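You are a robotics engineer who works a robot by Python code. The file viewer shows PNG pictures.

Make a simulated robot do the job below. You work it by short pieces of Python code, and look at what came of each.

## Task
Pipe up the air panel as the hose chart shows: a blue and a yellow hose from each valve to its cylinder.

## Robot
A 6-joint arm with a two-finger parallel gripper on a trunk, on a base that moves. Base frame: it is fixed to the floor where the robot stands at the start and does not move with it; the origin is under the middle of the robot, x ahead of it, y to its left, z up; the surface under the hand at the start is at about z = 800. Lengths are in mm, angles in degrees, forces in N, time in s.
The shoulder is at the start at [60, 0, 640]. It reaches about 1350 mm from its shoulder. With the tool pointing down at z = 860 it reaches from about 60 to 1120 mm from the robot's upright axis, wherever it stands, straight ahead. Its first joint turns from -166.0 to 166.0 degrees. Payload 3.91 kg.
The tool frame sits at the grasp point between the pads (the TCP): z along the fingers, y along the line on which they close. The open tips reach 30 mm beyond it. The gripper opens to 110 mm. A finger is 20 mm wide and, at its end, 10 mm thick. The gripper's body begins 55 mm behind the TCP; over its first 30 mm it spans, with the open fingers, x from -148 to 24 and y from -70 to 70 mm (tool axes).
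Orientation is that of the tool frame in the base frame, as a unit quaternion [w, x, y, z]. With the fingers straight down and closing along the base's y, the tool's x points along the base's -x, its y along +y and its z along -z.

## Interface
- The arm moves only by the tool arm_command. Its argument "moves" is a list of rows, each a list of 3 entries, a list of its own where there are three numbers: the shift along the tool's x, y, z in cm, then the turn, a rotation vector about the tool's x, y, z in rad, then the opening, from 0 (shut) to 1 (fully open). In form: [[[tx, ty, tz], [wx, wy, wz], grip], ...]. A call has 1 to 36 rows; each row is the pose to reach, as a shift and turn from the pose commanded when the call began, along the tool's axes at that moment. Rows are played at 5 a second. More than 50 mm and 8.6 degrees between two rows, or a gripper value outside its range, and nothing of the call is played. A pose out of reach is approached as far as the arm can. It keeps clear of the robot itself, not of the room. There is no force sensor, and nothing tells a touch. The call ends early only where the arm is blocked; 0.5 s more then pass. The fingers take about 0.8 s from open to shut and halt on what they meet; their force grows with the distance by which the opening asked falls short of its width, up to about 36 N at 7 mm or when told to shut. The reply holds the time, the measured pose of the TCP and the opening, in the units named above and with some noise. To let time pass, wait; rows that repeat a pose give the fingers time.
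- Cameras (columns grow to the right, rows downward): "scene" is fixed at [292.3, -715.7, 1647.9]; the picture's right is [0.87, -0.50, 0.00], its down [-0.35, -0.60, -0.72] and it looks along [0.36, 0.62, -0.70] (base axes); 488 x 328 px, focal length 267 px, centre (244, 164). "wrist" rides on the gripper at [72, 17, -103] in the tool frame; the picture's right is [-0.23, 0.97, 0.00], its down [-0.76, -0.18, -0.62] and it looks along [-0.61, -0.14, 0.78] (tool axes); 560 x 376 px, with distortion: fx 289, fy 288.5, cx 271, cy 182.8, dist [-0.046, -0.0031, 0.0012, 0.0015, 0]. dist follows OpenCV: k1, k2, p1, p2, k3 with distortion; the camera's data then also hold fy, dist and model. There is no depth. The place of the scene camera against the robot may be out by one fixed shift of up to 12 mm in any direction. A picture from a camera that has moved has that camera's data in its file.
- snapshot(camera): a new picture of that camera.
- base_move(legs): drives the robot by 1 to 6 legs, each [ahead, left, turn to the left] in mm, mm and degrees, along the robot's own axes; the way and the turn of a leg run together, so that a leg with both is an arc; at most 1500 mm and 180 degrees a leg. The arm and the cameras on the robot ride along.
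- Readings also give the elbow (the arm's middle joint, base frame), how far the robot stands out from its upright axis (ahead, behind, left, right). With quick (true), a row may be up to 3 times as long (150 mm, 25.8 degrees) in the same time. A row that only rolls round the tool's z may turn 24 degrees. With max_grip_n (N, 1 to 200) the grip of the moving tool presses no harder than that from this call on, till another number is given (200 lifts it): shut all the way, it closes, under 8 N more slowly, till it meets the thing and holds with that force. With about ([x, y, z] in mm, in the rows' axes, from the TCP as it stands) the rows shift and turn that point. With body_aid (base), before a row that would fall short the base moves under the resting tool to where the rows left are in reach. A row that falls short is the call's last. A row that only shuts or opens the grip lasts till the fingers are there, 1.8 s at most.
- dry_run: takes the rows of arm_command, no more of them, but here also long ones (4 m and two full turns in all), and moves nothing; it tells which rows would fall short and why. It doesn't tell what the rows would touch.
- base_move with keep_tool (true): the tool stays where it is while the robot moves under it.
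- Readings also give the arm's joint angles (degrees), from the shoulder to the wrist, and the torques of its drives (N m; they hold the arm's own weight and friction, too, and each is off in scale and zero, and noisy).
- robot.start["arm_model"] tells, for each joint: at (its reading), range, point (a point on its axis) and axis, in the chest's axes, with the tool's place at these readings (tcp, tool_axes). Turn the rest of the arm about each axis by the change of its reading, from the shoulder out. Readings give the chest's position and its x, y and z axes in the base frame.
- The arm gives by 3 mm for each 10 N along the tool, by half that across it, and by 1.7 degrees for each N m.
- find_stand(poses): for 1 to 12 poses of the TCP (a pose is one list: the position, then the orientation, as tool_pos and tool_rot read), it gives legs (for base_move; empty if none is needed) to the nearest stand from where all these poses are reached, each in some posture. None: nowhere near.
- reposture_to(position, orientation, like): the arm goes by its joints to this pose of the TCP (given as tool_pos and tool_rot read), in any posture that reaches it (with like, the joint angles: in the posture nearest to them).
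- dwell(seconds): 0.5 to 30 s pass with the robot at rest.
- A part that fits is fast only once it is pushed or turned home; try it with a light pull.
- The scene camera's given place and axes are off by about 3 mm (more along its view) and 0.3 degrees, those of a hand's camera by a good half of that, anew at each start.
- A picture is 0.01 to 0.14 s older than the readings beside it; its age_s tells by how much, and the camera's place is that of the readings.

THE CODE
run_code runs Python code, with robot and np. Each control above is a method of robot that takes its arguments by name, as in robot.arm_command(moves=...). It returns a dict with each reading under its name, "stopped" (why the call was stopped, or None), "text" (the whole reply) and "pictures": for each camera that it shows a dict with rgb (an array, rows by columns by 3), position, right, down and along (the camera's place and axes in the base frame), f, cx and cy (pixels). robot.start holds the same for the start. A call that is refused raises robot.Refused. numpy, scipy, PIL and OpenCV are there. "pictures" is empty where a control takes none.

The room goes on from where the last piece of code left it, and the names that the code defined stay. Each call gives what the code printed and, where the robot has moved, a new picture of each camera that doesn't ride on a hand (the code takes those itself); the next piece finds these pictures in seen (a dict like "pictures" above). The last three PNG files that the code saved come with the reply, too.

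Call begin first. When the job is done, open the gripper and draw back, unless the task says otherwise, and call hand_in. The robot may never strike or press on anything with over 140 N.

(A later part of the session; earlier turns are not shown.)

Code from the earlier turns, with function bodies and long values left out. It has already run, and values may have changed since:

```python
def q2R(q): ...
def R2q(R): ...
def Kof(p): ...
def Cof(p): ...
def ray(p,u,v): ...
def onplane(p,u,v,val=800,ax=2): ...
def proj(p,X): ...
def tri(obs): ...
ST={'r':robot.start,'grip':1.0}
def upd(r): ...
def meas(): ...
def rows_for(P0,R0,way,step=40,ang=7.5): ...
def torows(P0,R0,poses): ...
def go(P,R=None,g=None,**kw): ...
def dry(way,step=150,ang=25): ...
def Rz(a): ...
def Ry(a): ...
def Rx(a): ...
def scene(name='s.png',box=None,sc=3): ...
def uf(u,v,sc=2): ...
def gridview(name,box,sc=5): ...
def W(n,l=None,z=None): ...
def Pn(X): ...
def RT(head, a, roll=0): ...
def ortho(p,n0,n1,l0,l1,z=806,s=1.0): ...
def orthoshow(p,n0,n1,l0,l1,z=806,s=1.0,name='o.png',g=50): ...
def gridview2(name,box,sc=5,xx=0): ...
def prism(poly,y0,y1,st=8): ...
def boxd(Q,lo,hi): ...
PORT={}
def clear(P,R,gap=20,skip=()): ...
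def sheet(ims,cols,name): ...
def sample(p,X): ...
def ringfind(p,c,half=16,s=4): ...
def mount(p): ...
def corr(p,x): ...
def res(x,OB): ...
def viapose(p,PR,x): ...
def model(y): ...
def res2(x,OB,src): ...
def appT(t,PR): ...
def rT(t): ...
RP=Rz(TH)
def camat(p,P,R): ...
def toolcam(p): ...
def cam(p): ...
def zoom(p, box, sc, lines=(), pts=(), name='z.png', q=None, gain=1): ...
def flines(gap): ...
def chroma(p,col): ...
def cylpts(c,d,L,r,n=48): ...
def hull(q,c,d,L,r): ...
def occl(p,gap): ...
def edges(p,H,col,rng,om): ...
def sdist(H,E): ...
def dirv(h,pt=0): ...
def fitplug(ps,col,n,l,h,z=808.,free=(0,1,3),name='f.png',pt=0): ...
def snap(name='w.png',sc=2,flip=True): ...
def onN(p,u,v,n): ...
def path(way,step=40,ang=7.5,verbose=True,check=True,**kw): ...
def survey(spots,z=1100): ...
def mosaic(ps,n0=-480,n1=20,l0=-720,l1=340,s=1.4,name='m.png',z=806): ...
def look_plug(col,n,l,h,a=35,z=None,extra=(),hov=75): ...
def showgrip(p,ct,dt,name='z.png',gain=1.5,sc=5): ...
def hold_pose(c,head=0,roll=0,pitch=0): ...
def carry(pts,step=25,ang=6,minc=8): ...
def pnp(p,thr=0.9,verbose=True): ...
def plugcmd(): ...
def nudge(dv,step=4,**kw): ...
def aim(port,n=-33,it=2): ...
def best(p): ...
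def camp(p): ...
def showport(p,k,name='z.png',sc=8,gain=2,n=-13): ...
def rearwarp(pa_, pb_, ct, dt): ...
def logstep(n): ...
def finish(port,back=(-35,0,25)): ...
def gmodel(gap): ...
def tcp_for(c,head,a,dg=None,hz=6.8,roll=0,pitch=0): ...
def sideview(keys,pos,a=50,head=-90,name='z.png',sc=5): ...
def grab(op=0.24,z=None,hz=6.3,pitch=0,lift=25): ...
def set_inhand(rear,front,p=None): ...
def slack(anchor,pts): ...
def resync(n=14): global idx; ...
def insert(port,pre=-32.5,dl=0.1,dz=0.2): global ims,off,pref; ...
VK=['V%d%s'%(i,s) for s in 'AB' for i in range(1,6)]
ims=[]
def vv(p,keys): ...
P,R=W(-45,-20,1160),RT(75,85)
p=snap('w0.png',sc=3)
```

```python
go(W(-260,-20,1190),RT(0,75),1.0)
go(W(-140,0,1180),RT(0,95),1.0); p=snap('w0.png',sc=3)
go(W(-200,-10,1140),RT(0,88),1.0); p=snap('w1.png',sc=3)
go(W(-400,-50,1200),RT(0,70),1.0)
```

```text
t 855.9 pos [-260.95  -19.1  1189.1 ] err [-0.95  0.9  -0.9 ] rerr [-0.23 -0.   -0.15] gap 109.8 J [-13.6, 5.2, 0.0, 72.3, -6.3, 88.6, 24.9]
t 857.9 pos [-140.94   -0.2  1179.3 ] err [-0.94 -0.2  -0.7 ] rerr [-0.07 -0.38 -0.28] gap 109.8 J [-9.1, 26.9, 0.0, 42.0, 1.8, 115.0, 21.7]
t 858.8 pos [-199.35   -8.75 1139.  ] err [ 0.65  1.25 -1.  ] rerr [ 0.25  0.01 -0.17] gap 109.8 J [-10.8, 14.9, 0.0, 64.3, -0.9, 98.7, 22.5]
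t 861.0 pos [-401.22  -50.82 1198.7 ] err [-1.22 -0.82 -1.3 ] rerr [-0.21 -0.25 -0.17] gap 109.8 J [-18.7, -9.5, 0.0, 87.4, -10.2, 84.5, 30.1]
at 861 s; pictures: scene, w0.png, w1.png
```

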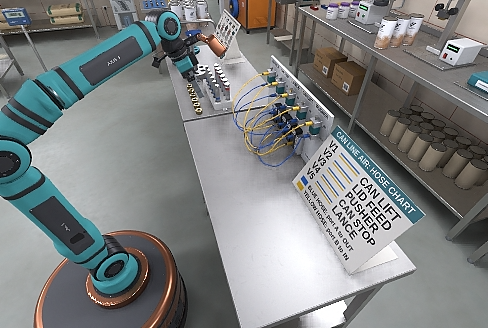

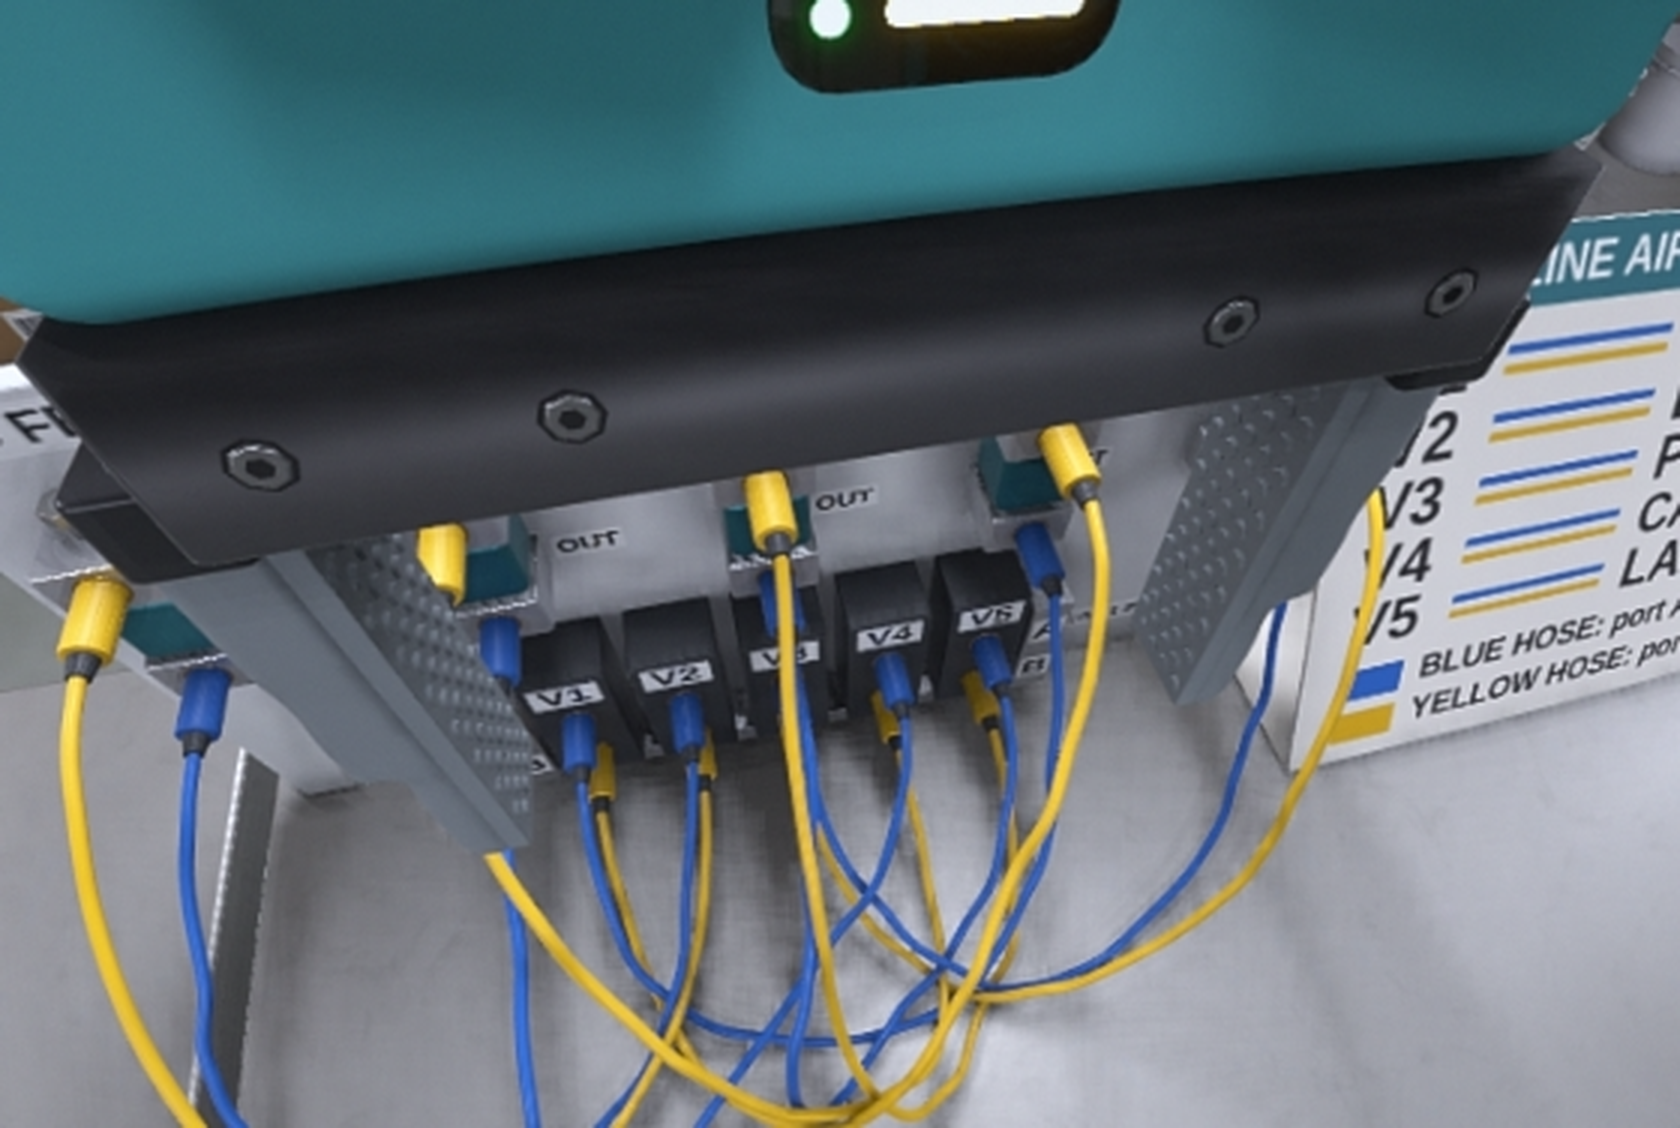

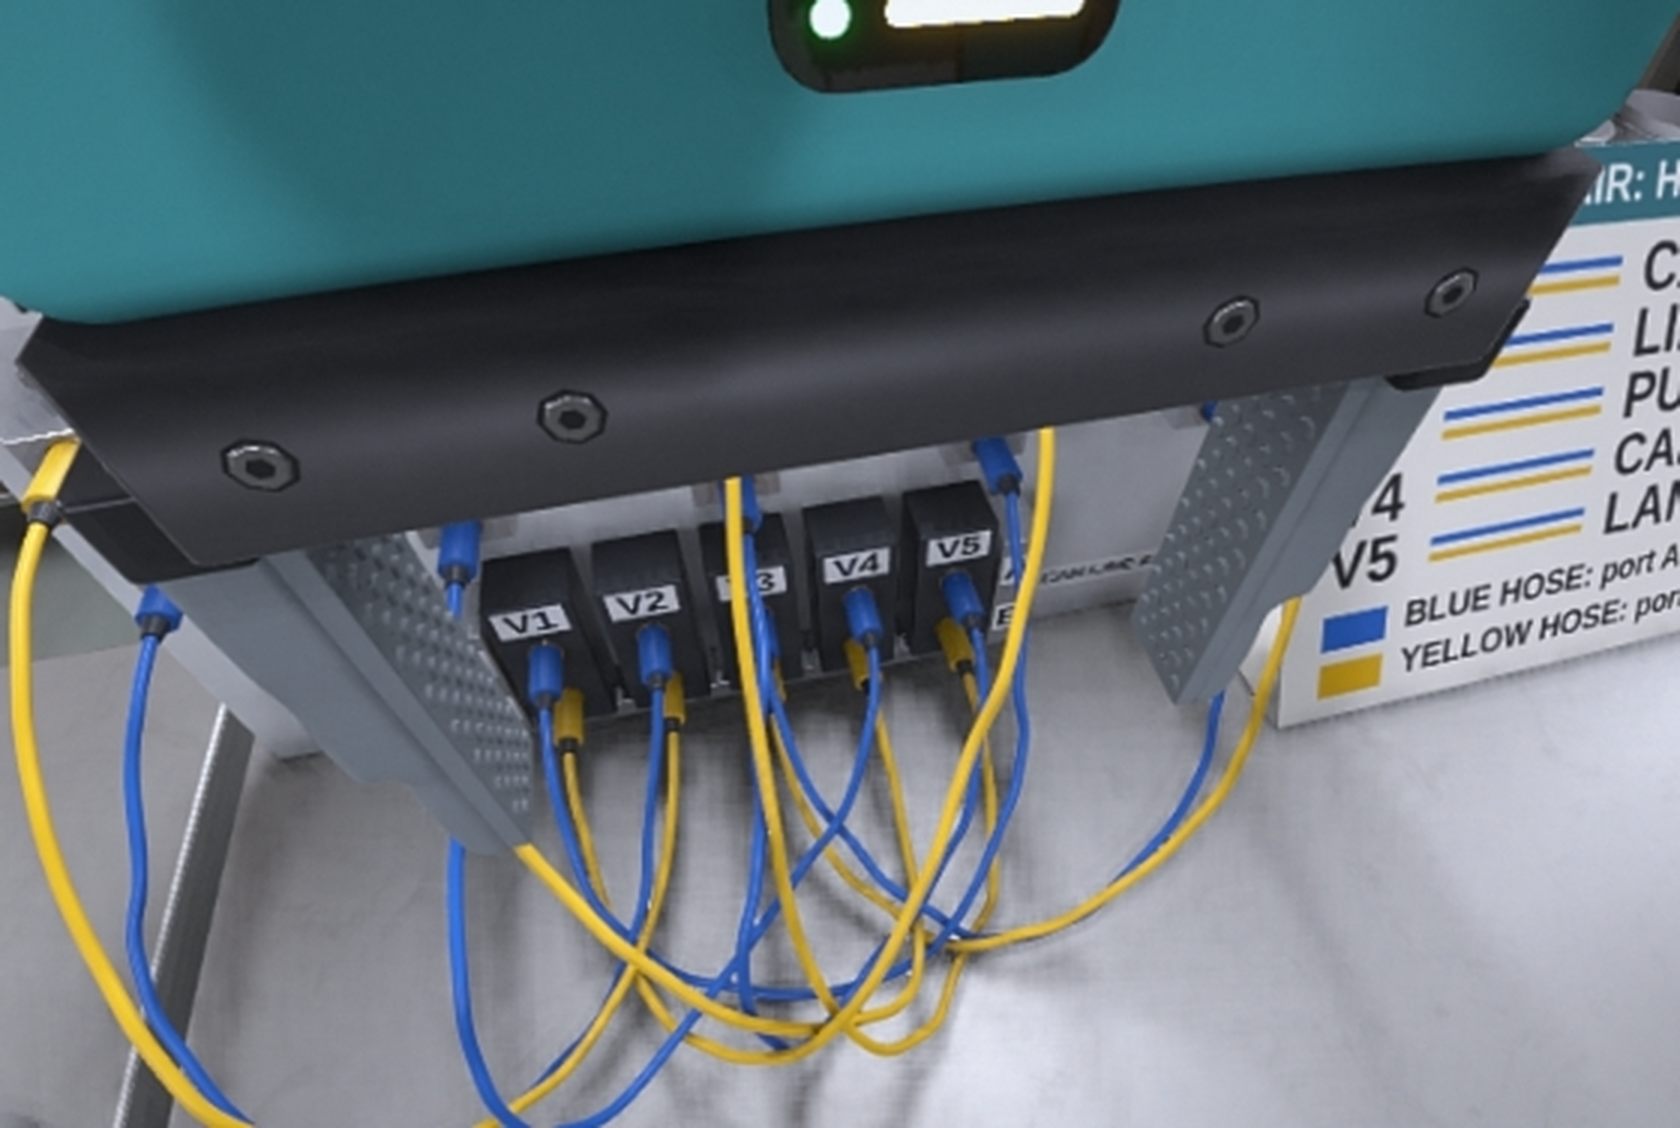

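Request:
hand_in()

```text
Handed in.
```

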